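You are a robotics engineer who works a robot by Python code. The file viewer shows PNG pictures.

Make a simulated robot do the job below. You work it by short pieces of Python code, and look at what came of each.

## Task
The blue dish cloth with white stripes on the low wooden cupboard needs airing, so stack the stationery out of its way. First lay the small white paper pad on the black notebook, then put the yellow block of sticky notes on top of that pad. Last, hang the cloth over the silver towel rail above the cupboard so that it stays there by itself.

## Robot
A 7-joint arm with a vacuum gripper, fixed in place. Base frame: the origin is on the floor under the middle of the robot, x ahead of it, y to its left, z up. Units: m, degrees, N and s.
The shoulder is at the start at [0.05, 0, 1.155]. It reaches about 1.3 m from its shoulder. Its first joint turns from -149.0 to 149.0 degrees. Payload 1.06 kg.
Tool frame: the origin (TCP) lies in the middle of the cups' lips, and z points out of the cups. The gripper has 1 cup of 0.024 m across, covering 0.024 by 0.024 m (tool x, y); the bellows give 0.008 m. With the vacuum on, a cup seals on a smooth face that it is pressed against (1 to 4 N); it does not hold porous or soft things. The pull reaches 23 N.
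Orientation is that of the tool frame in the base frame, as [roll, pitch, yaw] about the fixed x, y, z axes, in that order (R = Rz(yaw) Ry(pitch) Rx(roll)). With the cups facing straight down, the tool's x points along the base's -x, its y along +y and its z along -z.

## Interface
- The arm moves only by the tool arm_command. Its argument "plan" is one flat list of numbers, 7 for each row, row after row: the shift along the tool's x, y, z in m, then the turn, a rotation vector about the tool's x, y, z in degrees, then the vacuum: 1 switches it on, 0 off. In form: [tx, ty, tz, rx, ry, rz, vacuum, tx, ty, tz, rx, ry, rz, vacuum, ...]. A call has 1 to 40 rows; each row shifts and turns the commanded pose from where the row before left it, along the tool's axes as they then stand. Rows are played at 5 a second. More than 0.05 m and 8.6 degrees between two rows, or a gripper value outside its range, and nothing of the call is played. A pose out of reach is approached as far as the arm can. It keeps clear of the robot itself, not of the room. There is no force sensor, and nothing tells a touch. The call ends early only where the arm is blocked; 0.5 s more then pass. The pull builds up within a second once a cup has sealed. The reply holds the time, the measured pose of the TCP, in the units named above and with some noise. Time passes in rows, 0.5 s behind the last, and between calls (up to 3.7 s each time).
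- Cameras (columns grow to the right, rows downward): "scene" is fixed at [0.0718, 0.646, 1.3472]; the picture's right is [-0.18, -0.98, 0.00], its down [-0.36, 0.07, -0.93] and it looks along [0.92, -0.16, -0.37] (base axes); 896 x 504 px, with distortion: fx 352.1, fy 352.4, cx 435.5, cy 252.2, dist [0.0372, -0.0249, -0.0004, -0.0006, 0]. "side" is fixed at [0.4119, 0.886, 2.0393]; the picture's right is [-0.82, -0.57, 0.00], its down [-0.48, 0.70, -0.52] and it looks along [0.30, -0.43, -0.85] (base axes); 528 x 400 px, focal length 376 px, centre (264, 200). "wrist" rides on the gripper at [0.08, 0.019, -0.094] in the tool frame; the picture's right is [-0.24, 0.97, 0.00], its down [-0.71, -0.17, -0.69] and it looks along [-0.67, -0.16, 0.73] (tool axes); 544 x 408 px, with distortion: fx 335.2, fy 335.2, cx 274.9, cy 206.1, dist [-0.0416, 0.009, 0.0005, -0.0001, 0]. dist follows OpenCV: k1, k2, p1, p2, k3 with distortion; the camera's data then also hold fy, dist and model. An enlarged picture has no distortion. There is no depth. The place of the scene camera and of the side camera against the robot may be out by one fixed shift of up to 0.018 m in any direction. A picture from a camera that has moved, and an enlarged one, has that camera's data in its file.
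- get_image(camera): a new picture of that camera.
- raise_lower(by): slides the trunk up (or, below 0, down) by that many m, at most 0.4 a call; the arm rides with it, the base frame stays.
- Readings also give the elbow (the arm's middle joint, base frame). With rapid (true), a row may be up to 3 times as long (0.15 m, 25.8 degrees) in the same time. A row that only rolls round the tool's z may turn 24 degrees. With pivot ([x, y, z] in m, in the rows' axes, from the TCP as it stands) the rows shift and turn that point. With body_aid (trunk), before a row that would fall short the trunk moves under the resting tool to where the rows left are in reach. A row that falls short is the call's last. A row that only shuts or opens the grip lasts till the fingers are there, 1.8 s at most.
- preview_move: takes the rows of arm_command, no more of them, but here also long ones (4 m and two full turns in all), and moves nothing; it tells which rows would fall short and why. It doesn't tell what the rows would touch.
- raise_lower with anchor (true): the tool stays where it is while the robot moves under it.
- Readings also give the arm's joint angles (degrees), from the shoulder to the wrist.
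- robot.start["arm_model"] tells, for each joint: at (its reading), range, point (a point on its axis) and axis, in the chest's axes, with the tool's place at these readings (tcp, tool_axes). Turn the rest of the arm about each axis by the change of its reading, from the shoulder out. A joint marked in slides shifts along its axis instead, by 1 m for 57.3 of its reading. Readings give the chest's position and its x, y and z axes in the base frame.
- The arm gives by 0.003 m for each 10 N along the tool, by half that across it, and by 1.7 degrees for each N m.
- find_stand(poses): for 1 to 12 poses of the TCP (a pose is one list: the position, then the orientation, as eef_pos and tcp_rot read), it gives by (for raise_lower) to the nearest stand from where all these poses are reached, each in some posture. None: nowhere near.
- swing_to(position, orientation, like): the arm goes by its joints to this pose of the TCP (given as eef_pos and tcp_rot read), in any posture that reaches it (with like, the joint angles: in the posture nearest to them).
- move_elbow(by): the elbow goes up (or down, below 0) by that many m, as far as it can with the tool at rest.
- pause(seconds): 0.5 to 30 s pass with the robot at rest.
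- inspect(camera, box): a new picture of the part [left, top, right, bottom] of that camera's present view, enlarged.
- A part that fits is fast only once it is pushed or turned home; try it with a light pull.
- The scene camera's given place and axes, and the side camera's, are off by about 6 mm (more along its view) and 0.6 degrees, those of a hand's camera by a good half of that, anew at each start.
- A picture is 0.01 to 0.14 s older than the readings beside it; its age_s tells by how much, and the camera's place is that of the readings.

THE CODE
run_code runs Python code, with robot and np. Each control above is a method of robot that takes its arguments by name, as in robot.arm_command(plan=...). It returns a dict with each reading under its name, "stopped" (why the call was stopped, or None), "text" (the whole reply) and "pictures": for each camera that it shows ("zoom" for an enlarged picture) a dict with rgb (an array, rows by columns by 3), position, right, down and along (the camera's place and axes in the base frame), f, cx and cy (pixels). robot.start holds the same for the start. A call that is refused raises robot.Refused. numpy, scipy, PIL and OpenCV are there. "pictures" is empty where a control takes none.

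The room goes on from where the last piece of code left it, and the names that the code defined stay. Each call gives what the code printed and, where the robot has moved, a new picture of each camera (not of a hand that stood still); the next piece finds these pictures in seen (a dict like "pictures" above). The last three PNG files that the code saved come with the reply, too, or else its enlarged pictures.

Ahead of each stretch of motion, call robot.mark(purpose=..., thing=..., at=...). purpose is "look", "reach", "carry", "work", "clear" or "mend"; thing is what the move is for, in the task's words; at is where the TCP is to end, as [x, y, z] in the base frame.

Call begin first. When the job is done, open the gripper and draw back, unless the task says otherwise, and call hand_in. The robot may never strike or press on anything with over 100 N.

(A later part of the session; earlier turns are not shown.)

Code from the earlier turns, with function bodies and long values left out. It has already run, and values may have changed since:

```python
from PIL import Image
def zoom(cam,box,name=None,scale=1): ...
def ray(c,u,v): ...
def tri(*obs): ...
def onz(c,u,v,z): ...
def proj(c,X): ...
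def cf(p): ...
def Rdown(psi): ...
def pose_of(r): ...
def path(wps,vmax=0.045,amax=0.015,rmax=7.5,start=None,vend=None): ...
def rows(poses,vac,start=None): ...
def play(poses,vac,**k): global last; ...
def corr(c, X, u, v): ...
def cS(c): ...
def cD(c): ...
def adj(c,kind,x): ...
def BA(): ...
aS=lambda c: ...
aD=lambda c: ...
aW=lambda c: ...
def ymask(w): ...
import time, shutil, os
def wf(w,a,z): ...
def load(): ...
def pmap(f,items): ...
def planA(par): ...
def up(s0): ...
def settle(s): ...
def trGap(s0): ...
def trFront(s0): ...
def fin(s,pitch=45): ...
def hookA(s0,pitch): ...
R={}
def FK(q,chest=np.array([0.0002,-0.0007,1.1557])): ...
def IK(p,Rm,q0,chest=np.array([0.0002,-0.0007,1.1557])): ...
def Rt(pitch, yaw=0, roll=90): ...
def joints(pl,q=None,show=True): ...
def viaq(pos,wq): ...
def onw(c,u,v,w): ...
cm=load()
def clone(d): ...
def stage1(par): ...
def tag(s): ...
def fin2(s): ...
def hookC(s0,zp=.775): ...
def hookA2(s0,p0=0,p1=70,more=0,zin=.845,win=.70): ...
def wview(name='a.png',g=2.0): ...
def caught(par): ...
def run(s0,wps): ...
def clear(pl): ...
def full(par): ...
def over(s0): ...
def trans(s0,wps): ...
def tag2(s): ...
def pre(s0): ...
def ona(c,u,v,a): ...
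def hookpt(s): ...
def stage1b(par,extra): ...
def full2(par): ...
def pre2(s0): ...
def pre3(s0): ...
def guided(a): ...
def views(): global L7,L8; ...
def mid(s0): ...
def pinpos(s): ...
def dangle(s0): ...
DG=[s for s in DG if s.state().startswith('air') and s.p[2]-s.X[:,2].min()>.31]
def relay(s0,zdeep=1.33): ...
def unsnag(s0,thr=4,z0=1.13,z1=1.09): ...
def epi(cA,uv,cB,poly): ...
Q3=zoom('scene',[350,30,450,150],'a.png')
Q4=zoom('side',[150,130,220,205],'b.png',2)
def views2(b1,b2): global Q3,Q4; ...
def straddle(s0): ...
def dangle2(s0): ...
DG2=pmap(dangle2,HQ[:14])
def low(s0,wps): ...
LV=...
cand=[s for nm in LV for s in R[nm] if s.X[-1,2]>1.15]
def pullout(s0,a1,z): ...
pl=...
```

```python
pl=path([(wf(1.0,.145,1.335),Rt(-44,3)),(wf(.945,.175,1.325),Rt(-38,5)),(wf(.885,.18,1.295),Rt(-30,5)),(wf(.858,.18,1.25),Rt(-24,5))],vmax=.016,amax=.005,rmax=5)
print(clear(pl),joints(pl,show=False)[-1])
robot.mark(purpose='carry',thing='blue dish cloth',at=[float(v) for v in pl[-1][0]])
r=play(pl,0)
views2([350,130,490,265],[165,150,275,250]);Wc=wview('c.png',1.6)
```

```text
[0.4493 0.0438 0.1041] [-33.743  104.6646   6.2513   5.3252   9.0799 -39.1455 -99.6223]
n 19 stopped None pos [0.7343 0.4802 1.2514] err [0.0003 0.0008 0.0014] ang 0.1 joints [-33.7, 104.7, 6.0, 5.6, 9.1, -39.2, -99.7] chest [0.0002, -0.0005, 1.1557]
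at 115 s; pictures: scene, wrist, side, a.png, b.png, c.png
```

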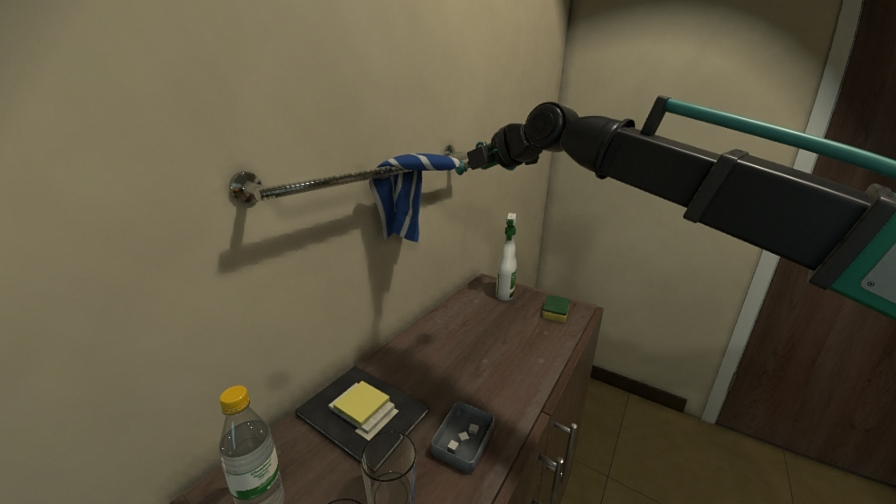

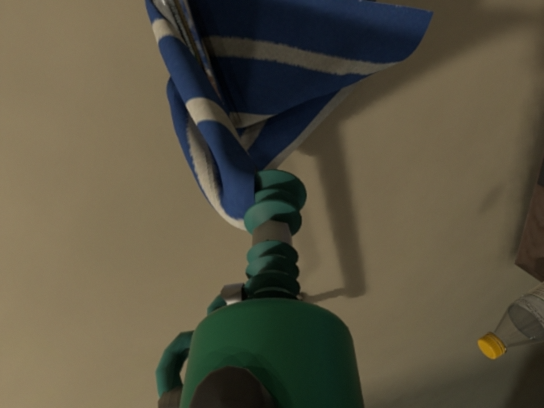

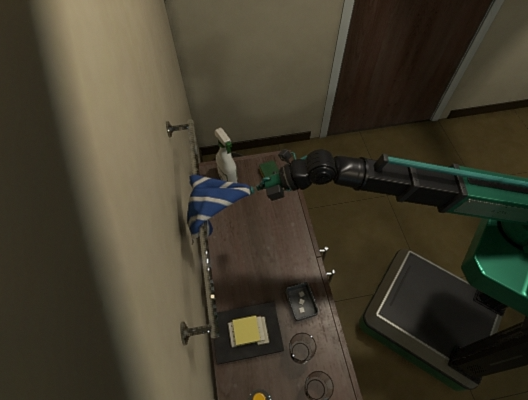

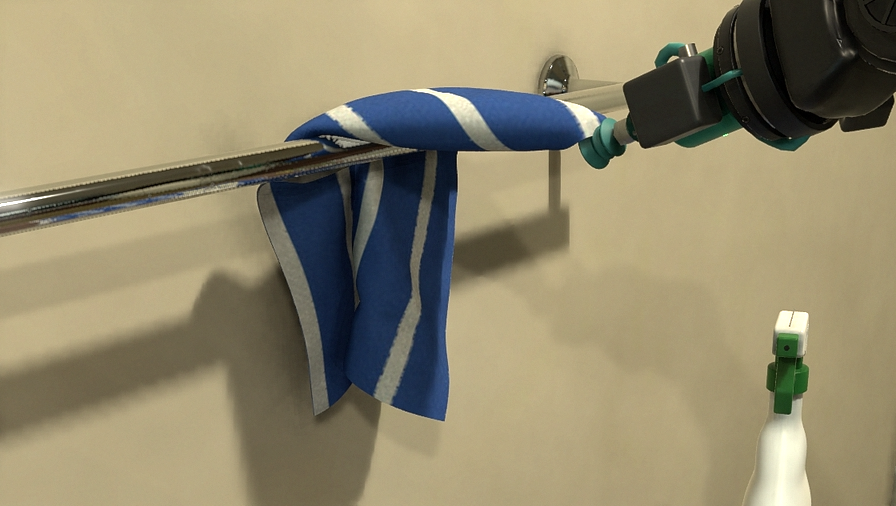

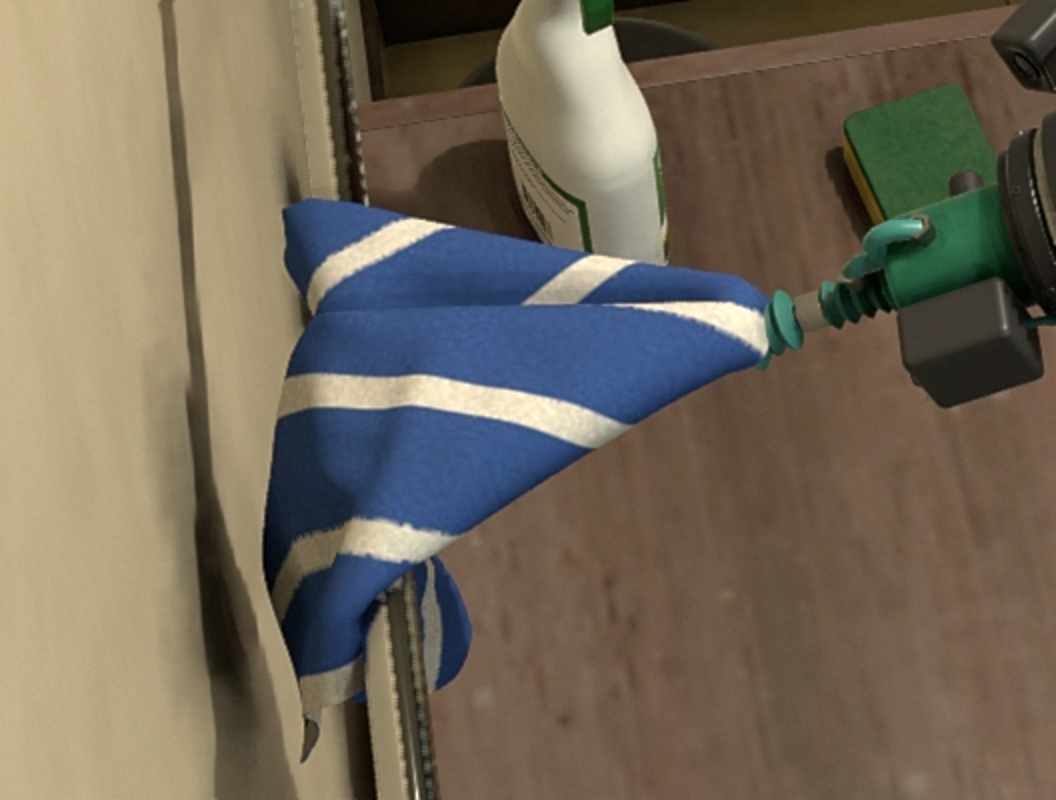

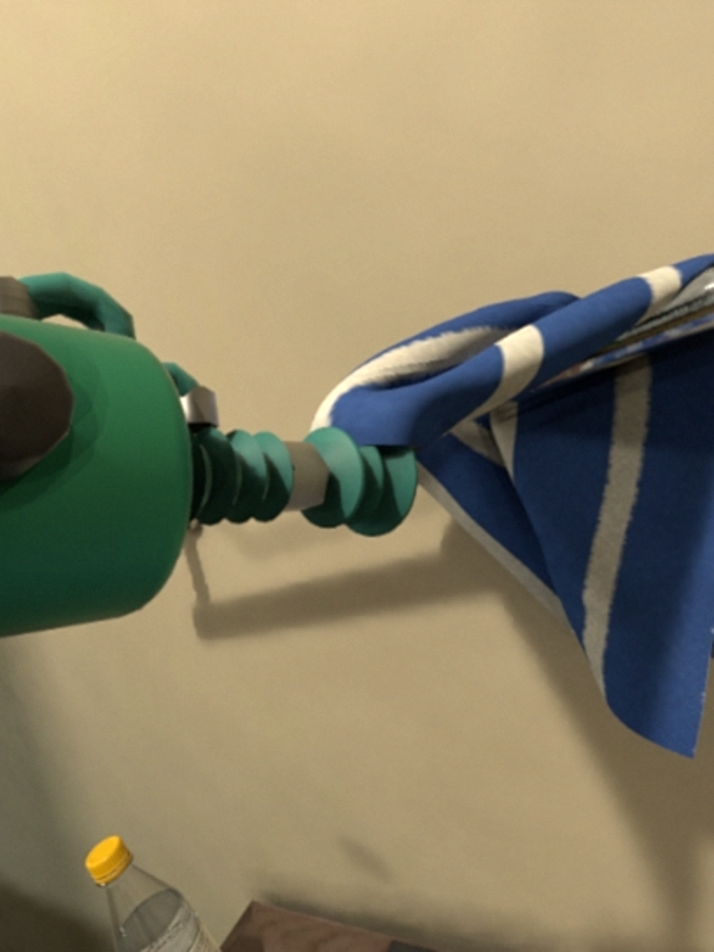

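```python
print('right corner',cf(tri((aS(Q3),445,421),(aW(Wc),432,12))[0]),tri((aS(Q3),445,421),(aW(Wc),432,12))[1])
X,e=tri((aS(Q3),381,402),(aW(Wc),398,64));print('stripe end',cf(X),e)
X,e=tri((aS(Q3),315,416),(aD(Q4),303/2,763/2));print('left corner',cf(X),e)
polyS=[(345,378),(360,390),(381,402),(410,412),(445,421)]
for uv in[(436,692),(460,670),(471,635)]:print(uv,epi(aD(Q4),(uv[0]/2,uv[1]/2),aS(Q3),polyS))
print('rail span',cf(onz(aD(Q4),345/2,203/2,1.258)),cf(onz(aD(Q4),400/2,580/2,1.258)))
zz=robot.inspect(camera='wrist',box=[215,150,335,250])['pictures']['zoom']
Image.fromarray(np.rot90(zz['rgb'],-1)).resize((714,952),Image.BICUBIC).point(lambda v:min(255,int(v*1.8))).save('a.png')
Q1=zoom('scene',[435,145,490,185],'b.png');Image.open('b.png').point(lambda v:min(255,int(v*1.8))).save('b.png')
Q2=zoom('side',[230,172,272,204],'c.png',2);Image.open('c.png').point(lambda v:min(255,int(v*1.6))).save('c.png')
```

```text
right corner [0.966  0.1875 1.0759] [0.002034753581725199, 0.0020347535817254957]
stripe end [0.9861 0.1531 1.093 ] [0.0008888087698260296, 0.0008888087698259642]
left corner [1.0315 0.1436 1.0764] [0.0009202470333560471, 0.0009202470333559317]
(436, 692) (7.283298374636876e-05, array([0.9816, 0.1539, 1.0916]), array([387.1053, 404.1053]))
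(460, 670) (7.76243124237041e-05, array([0.9727, 0.1641, 1.0855]), array([410., 412.]))
(471, 635) (0.00020097305412141006, array([0.9679, 0.1813, 1.0776]), array([433.9474, 418.1579]))
rail span [0.979  0.2475 1.258 ] [0.9759 0.1067 1.258 ]
at 115 s; pictures: a.png, b.png, c.png
```

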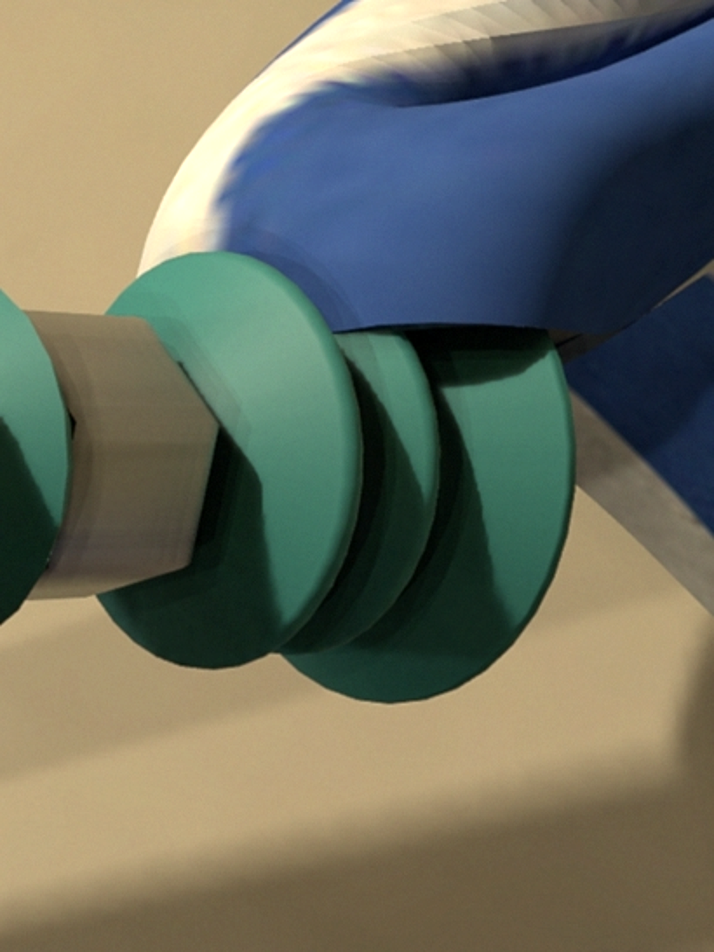

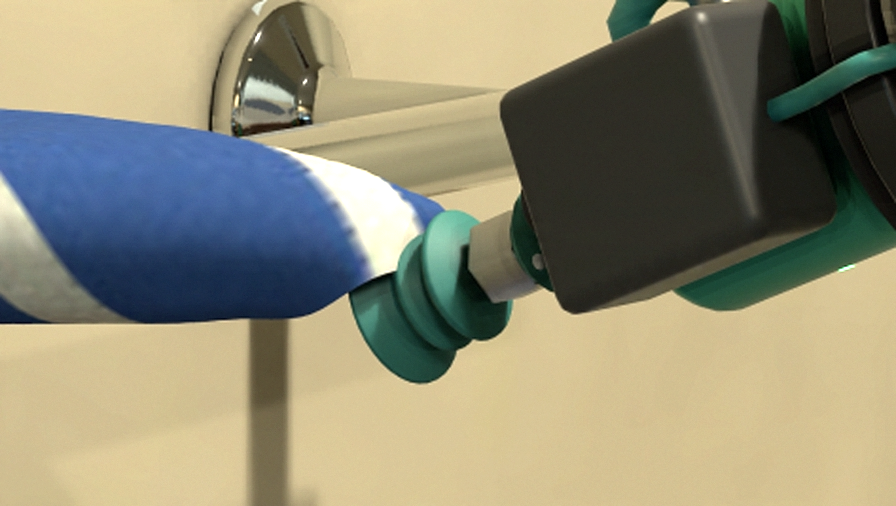

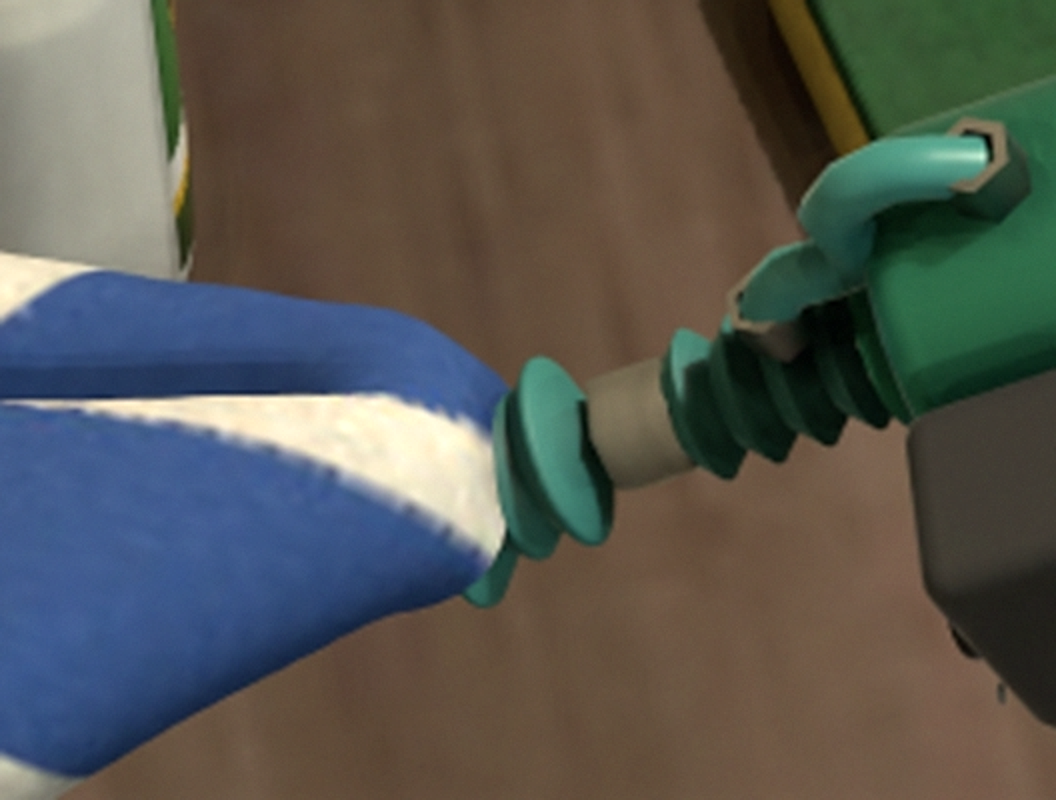

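```python
pl=path([(wf(.870,.179,1.195),Rt(-19,5)),(wf(.912,.177,1.143),Rt(-14,5)),(wf(.965,.176,1.123),Rt(-11,5)),(wf(1.025,.176,1.124),Rt(-10,5))],vmax=.016,amax=.005,rmax=5)
js=joints(pl,show=False);print(clear(pl),js[-1])
robot.mark(purpose='mend',thing='blue dish cloth',at=[float(v) for v in pl[-1][0]])
r=play(pl,0)
views2([350,140,470,260],[165,165,260,250]);Wc=wview('c.png',1.8)
```

```text
[0.2979 0.0591 0.0736] [ -36.2216   90.118    10.209     8.6965   20.2932  -10.7953 -110.6223]
n 18 stopped None pos [0.85   0.6005 1.1242] err [0.0008 0.0002 0.0002] ang 0.2 joints [-36.2, 90.2, 9.7, 9.3, 20.5, -10.9, -110.8] chest [0.0001, -0.0006, 1.1557]
at 119 s; pictures: scene, wrist, side, a.png, b.png, c.png
```

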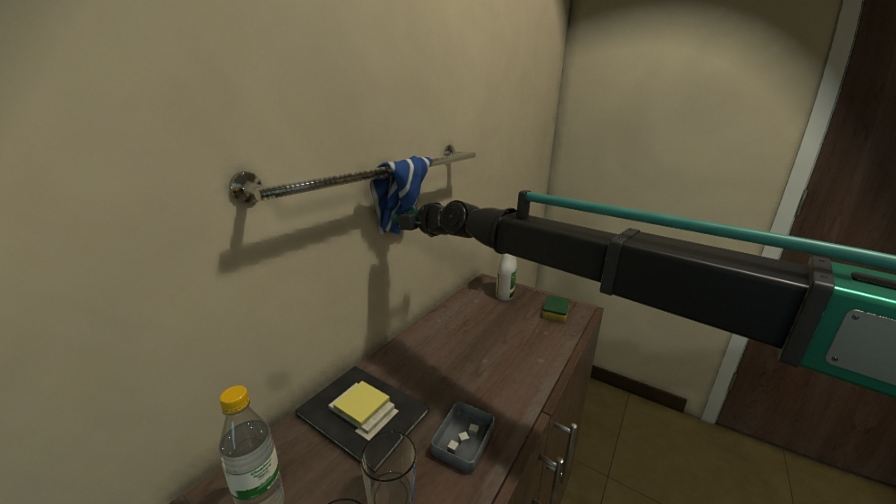

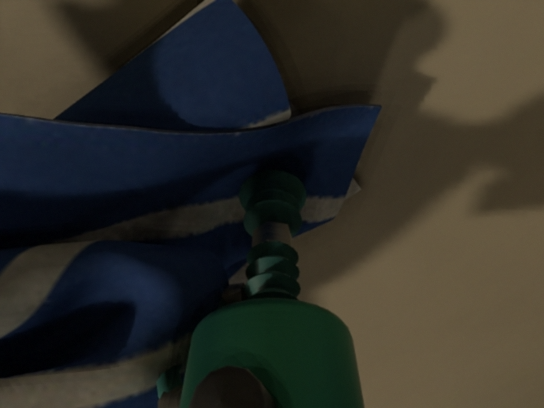

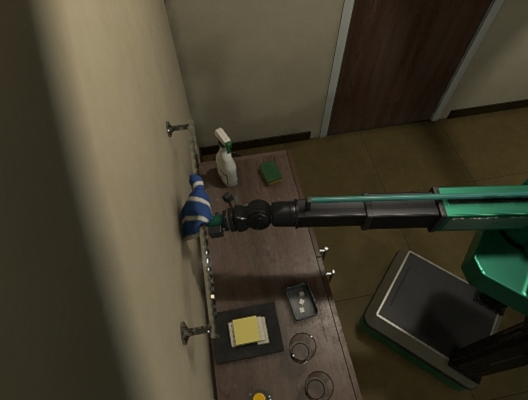

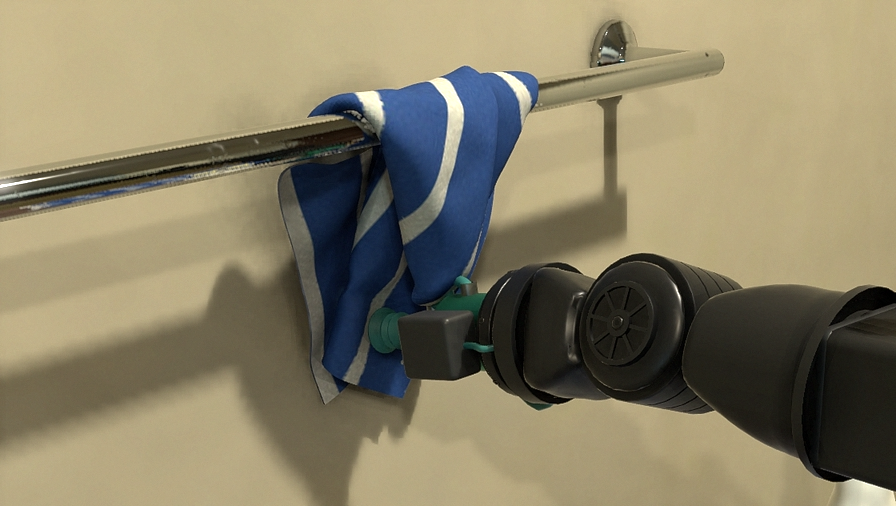

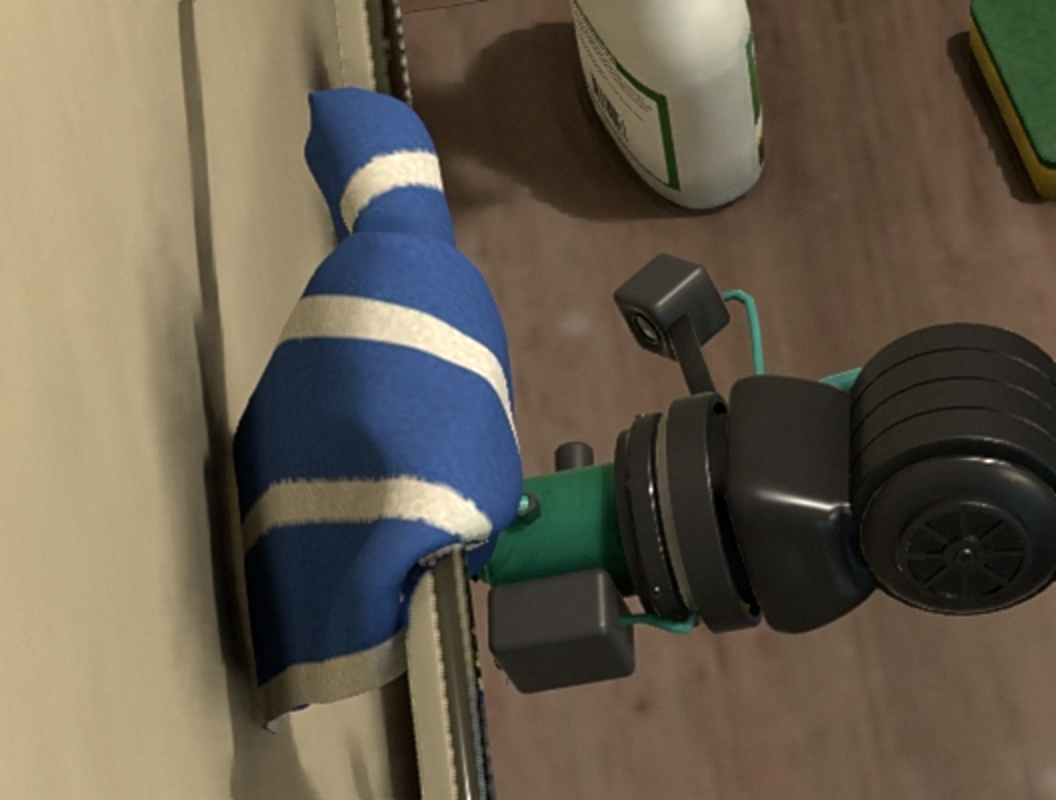

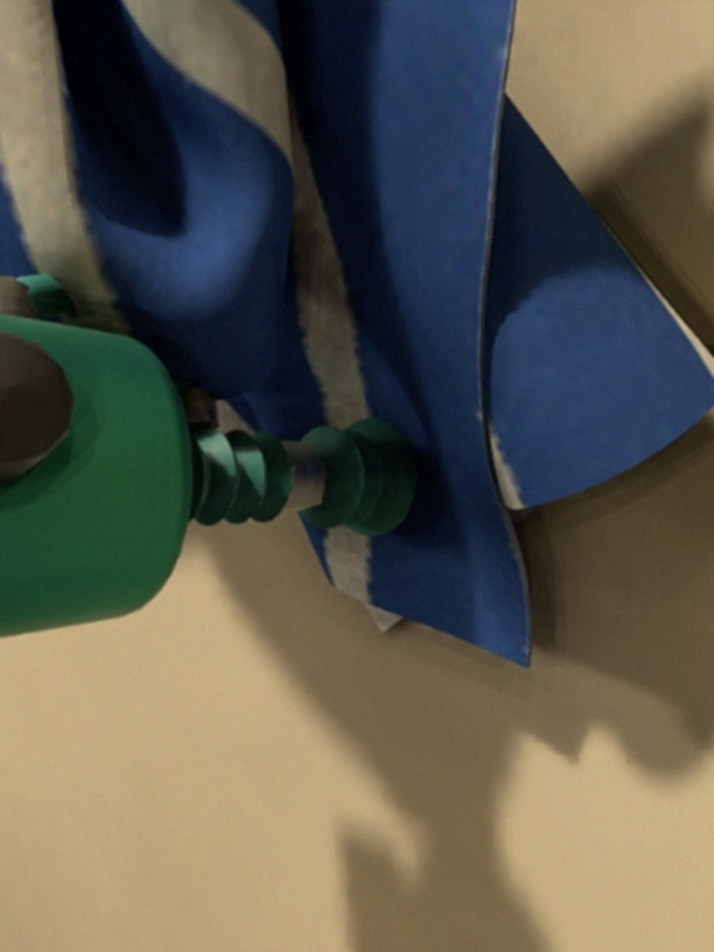

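```python
zz=robot.inspect(camera='wrist',box=[110,150,340,380])['pictures']['zoom']
Image.fromarray(np.rot90(zz['rgb'],-1)).resize((816,1088),Image.BICUBIC).point(lambda v:min(255,int(v*3))).save('a.png')
Q1=zoom('scene',[368,185,440,240],'b.png');Image.open('b.png').point(lambda v:min(255,int(v*2))).save('b.png')
print([ona(aS(Q3),418,305,a) for a in(.155,.165,.175)])
print('right corner',cf(tri((aS(Q3),403,398),(aW(Wc),381,106))[0]),'left corner',cf(tri((aS(Q3),325,404),(aW(Wc),361,189))[0]))
```

```text
[array([0.9826, 0.155 , 1.1494]), array([0.9911, 0.165 , 1.1458]), array([0.9995, 0.175 , 1.1422])]
right corner [1.0302 0.1954 1.0789] left corner [1.0471 0.1499 1.0847]
at 119 s; pictures: a.png, b.png
```

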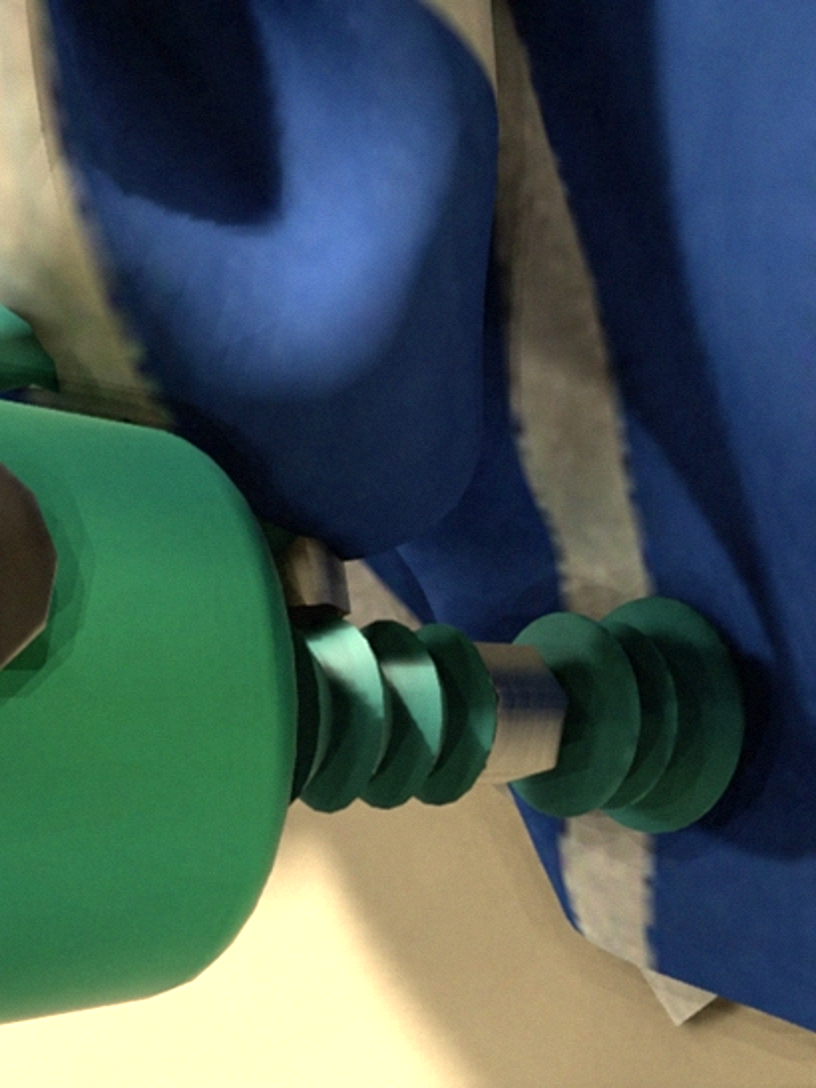

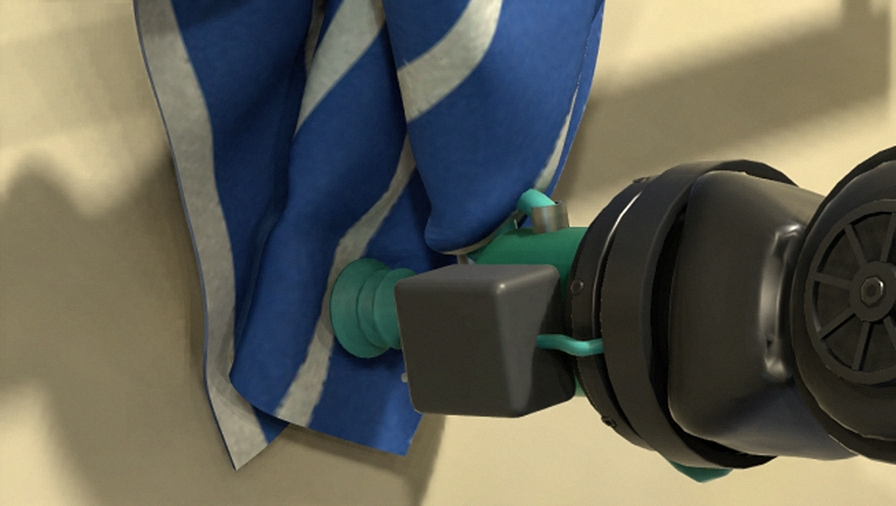

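```python
pl=path([(wf(.995,.177,1.12),Rt(-10,5)),(wf(.96,.179,1.108),Rt(-10,5)),(wf(.925,.18,1.105),Rt(-10,5))],vmax=.01,amax=.004,rmax=5)
robot.mark(purpose='clear',thing='blue dish cloth',at=[float(v) for v in pl[-1][0]])
r=play(pl,0)
views2([350,140,470,260],[165,165,260,250]);Wc=wview('c.png',1.8)
```

```text
n 12 stopped None pos [0.783  0.5276 1.1056] err [0.0016 0.0008 0.0006] ang 0.2 joints [-34.6, 88.7, 6.8, 6.5, 31.3, -10.3, -121.7] chest [0.0001, -0.0006, 1.1557]
at 122 s; pictures: scene, wrist, side, a.png, b.png, c.png
```

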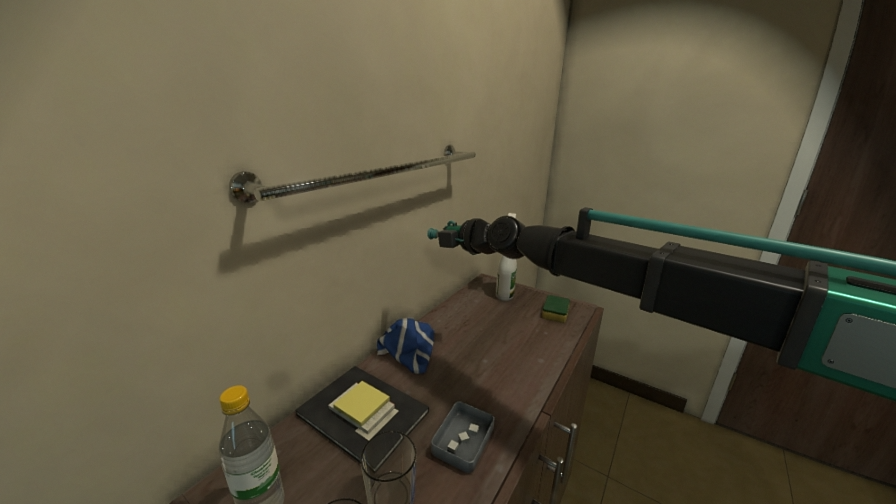

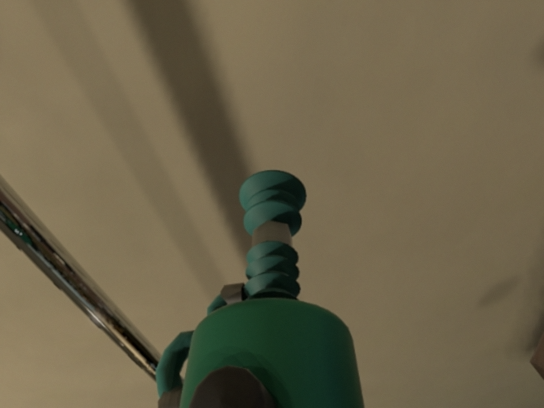

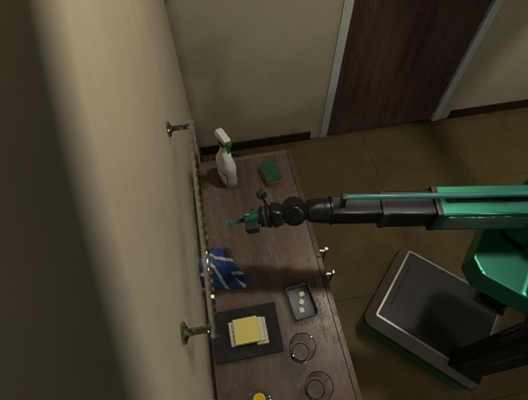

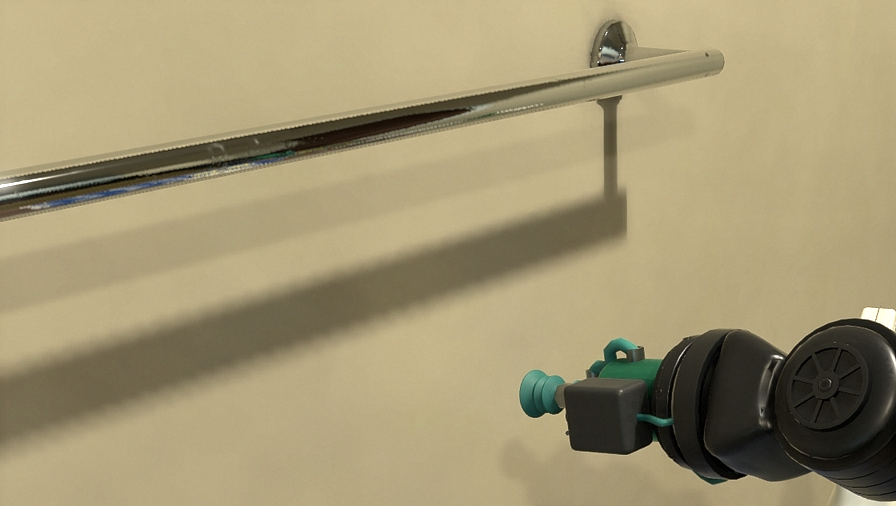

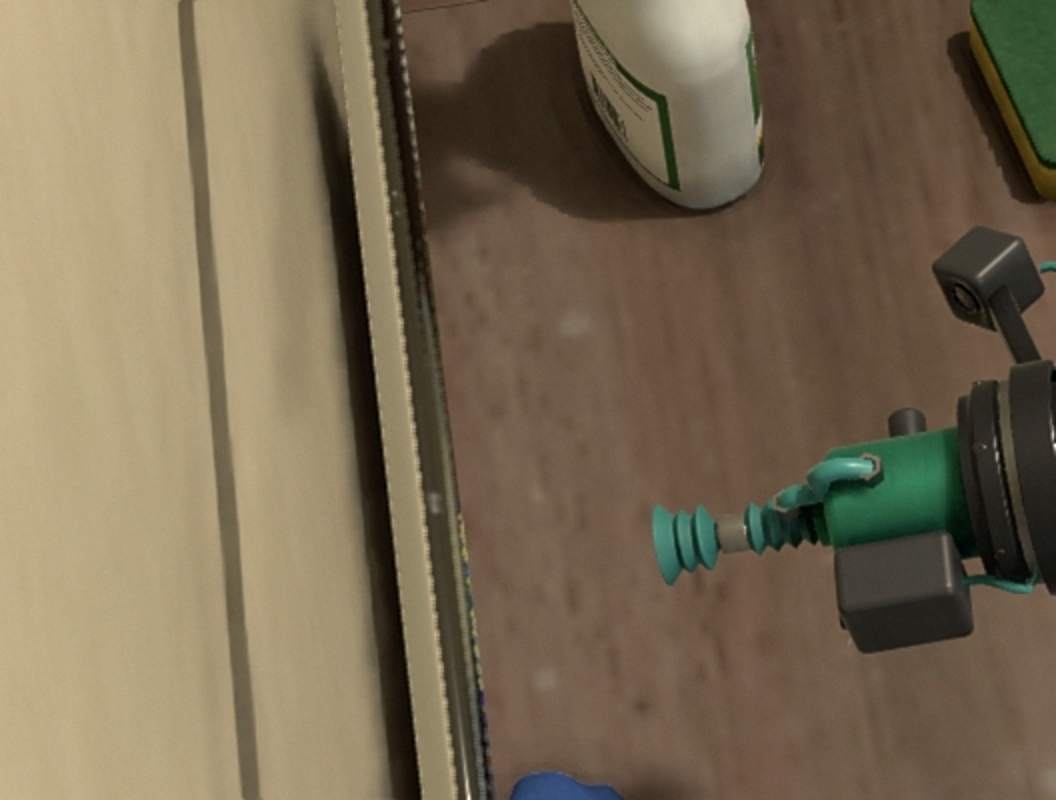

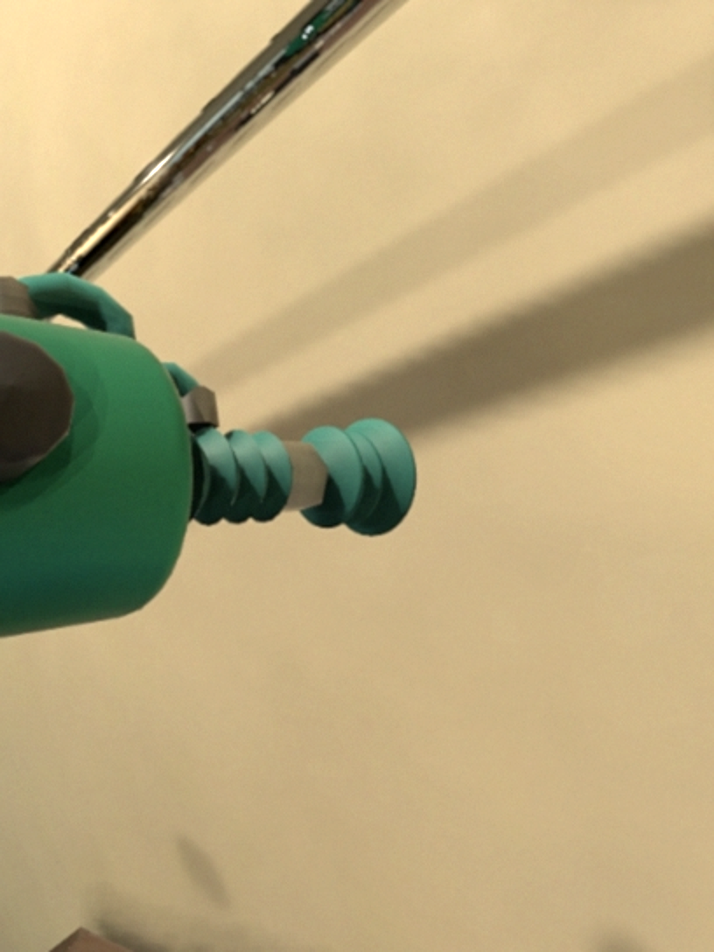

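```python
Q3=zoom('scene',[355,305,455,385],'a.png');Image.open('a.png').point(lambda v:min(255,int(v*1.8))).save('a.png')
Q4=zoom('side',[188,238,262,302],'b.png',2);Image.open('b.png').point(lambda v:min(255,int(v*1.6))).save('b.png')
```

```text
at 122 s; pictures: a.png, b.png
```

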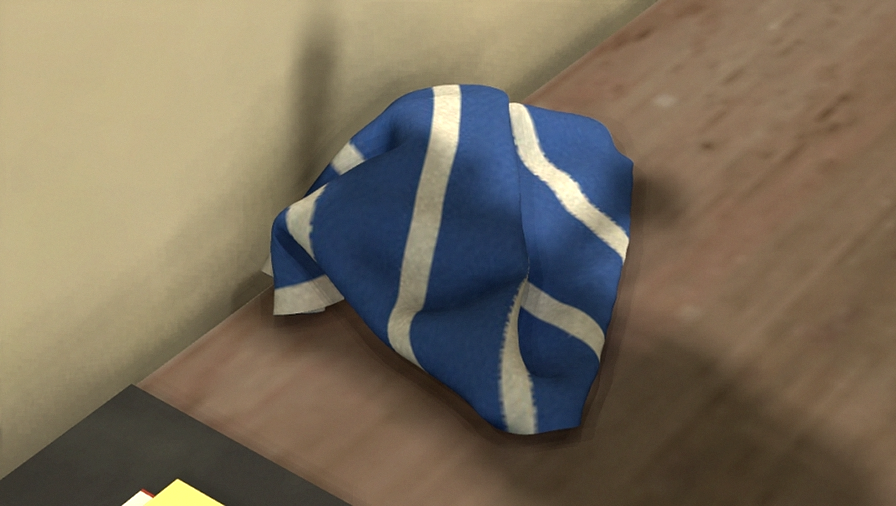

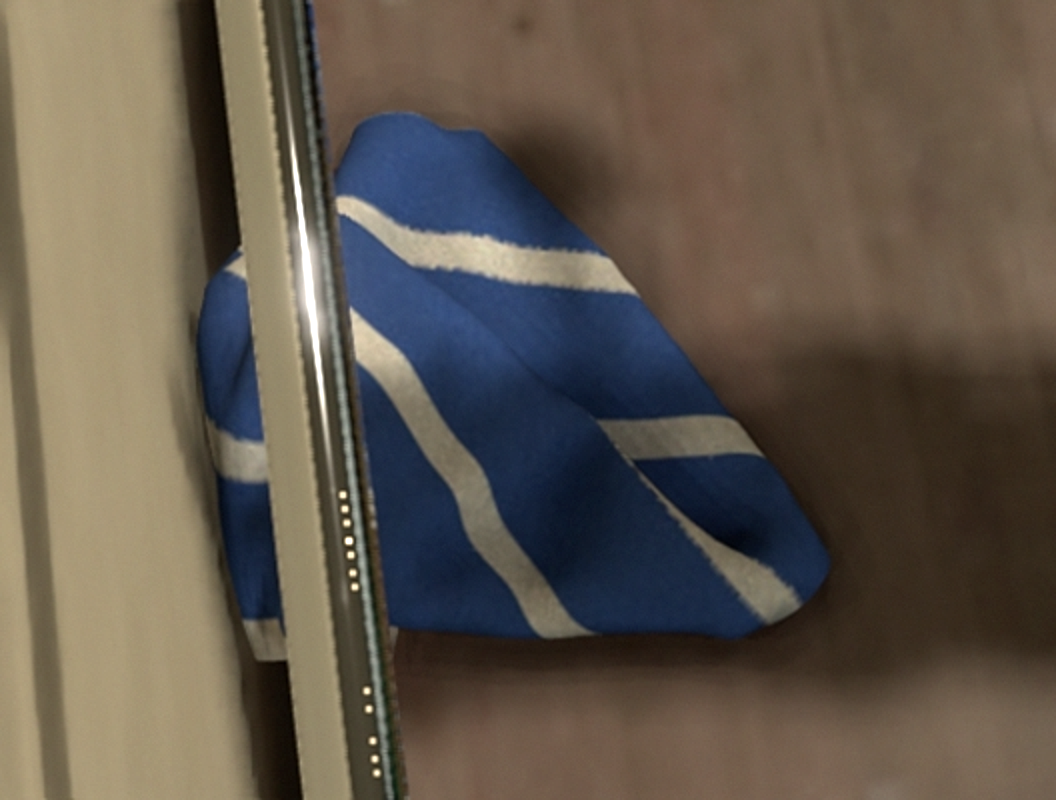

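```python
for n,a,b in [('tip stripe',(521,433),(781,617)),('stripe4',(602,352),(757,447)),('stripe5',(628,250),(628,283)),('stripe2',(415,362),(572,637)),('pleat',(527,280),(598,421)),('right',(632,162),(483,132))]:
    X,e=tri((aS(Q3),*a),(aD(Q4),b[0]/2,b[1]/2));print(n,cf(X),np.round(e,4))
print('white corner',cf(onz(aS(Q3),274,315,.803)))
def pinpos(s):
    u=s.u
    if getattr(s,'snag',True):
        h=np.hypot(u[0],u[1]);return s.p-u*.010+np.array([-u[2]*u[0]/h,-u[2]*u[1]/h,h])*.012
    return s.p+s.poff
cm.Sim2.pinpos=pinpos
def heap(s0):
    s=clone(s0);s.snaps=[];s.snag=True
    s.move((.86,.15,1.59),cm.U(-60),v=.3,snap=False);s.move((1.025,.15,1.595),cm.U(-55),v=.15,snap=False);s.move((1.025,.15,1.33),cm.U(-50),v=.2,snap=False)
    s.move((.93,.15,1.32),cm.U(-35),v=.15,snap=False);s.move((.88,.15,1.25),cm.U(-20),v=.15,snap=False);s.move((.93,.15,1.16),cm.U(-10),v=.15,snap=False)
    s.pin=None;s.mur=.1;s.jump((.5,.15,1.2),cm.U(0));s.move(s.p,T=2.0);s.mur=.3;return s
t=time.time();HE=pmap(heap,DG2+DG);print(time.time()-t,[s.state() for s in HE])
for s in HE:s.snaps=[(s.X.copy(),s.X.mean(0)+[0,0,0.0],np.array([0,0,1.]),90)]
tiles=[np.array(cm.draw(s,s.snaps[-1],(.3,.2,-.9),170,500)) for s in HE]
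Image.fromarray(np.vstack([np.hstack(tiles[i*8:i*8+8]) for i in range(3)])).save('a.png')
print([(s.S[np.argmin(np.linalg.norm(s.U-[0,.15],axis=1))]@s.X).round(2).tolist() for s in HE])
```

```text
tip stripe [0.9012 0.0877 0.8037] [0.0001 0.0001]
stripe4 [0.9    0.1351 0.8084] [0.0002 0.0002]
stripe5 [0.9277 0.1903 0.8085] [0.0008 0.0008]
stripe2 [0.9571 0.0938 0.804 ] [0.0014 0.0014]
pleat [0.9426 0.1471 0.8152] [0.001 0.001]
right [0.9626 0.2444 0.8063] [0.0002 0.0002]
white corner [1.0193 0.0862 0.803 ]
96.29885458946228 ['table', 'table', 'table', 'table', 'table', 'table', 'table', 'table', 'table', 'table', 'table', 'table', 'table', 'table', 'table', 'table', 'table', 'table', 'table', 'table', 'table', 'table', 'table', 'table']
[[0.91, 0.08, 0.8], [0.97, 0.13, 0.87], [0.96, 0.15, 0.82], [0.91, 0.2, 0.8], [0.96, 0.13, 0.86], [0.94, 0.11, 0.81], [0.99, 0.29, 0.83], [0.85, 0.08, 0.83], [0.99, 0.2, 0.8], [0.96, 0.0, 0.81], [1.01, 0.05, 0.94], [0.88, 0.11, 0.81], [0.96, 0.23, 0.83], [1.01, 0.12, 0.8], [0.9, 0.21, 0.82], [1.05, 0.23, 0.86], [1.01, 0.12, 0.83], [1.01, 0.1, 0.84], [0.99, 0.18, 0.8], [0.99, 0.28, 0.81], [0.99, 0.17, 0.86], [1.02, 0.08, 0.82], [0.93, 0.08, 0.81], [0.98, 0.09, 0.82]]
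at 122 s; pictures: a.png
```

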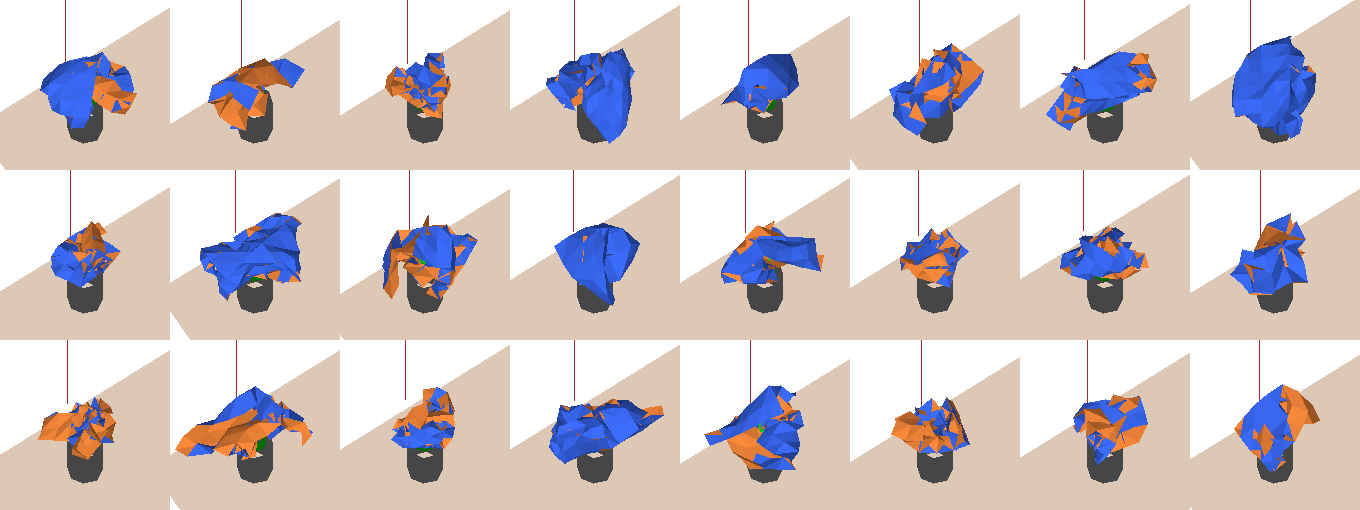

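```python
def press(s,w,a):
    P=s.Ss@s.X;d=np.hypot(P[:,0]-w,P[:,1]-a);k=np.nonzero(d<.012)[0]
    if not len(k):k=[d.argmin()]
    s.pin=int(k[np.argmax(P[k,2])]);s.snag=False;s.poff=np.array([0,0,-.002]);s.jump(P[s.pin]+[0,0,.002],(0,0,-1));s.move((P[s.pin,0],P[s.pin,1],.807),T=.3,snap=False)
def redo(s0):
    s=clone(s0);s.snaps=[];s.cam=False
    q=s.S[np.argmin(np.linalg.norm(s.U-[0.02,.15],axis=1))]@s.X;press(s,q[0],q[1])
    s.move((.85,.30,.807),v=.12);s.move((.64,.32,.807),v=.12);s.pin=None;s.move((.64,.32,.9),T=.3,snap=False)
    P=s.Ss@s.X;k=np.abs(P[:,0]-.82)<.02;am=P[k,1].mean() if k.any() else s.X[:,1].mean();press(s,.82,am)
    s.move((.75,.31,.807),v=.1,snap=False);s.move((.645,.31,.807),v=.1);s.move((.70,.31,.807),v=.1);s.pin=None;s.move((.70,.31,.9),T=.5);return s
t=time.time();RD=pmap(redo,[HE[i] for i in(0,3,7,11,14,22)]);print(time.time()-t)
cm.sheet(RD,'a.png',views=((1,.2,-.7),),size=220)
```

```text
48.917991638183594
at 122 s; pictures: a.png
```

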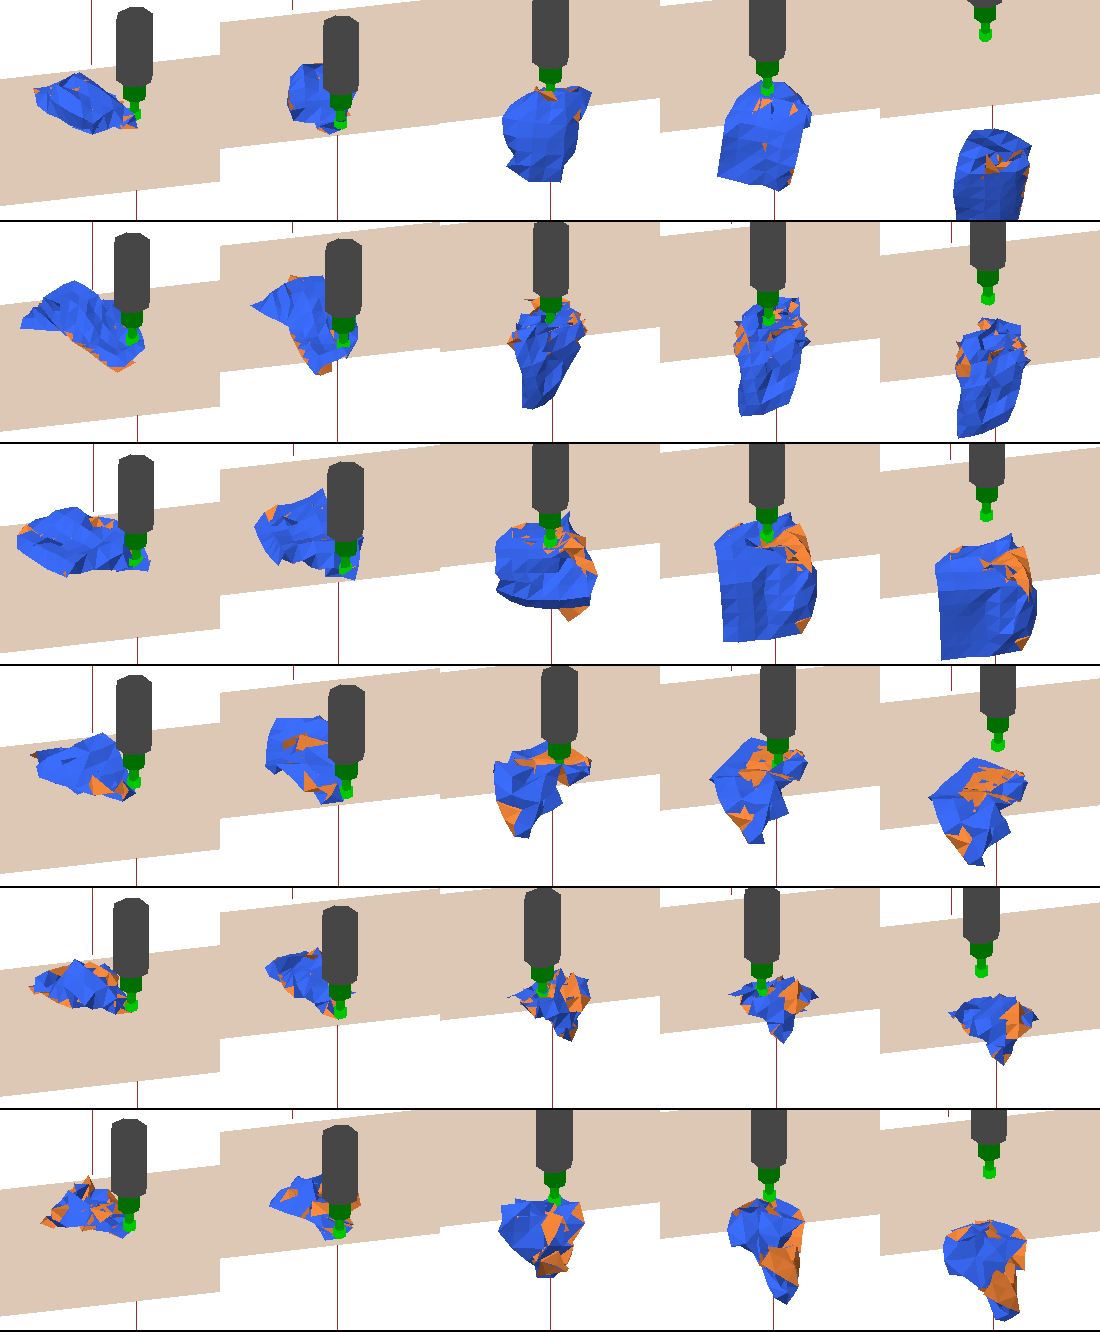

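```python
Rd=Rt(-90,5)
pl=path([(wf(.905,.15,.98),Rt(-48,5)),(wf(.912,.115,.86),Rt(-86,5)),(wf(.913,.112,.825),Rd),(wf(.913,.112,.801),Rd)],vmax=.035,amax=.01,vend=.003)
js=joints(pl,show=False);print(len(pl),clear(pl),js[0],js[-1])
robot.mark(purpose='mend',thing='blue dish cloth',at=[float(v) for v in pl[-1][0]])
r=play(pl,0)
views2([355,305,475,400],[188,238,272,302]);Wc=wview('c.png',1.8)
```

```text
16 [0.038  0.095  0.1469] [ -34.79     88.5972    7.1718    6.1093   25.819   -11.7768 -116.4317] [-40.0426  79.6001  12.8681  10.9617  -0.     -79.6001 -89.9632]
n 16 stopped None pos [0.7246 0.5674 0.8014] err [-0.0002  0.001   0.0004] ang 0.54 joints [-40.0, 79.7, 12.1, 11.7, 0.1, -79.4, -89.8] chest [0.0001, -0.0006, 1.1557]
at 125 s; pictures: scene, wrist, side, a.png, b.png, c.png
```

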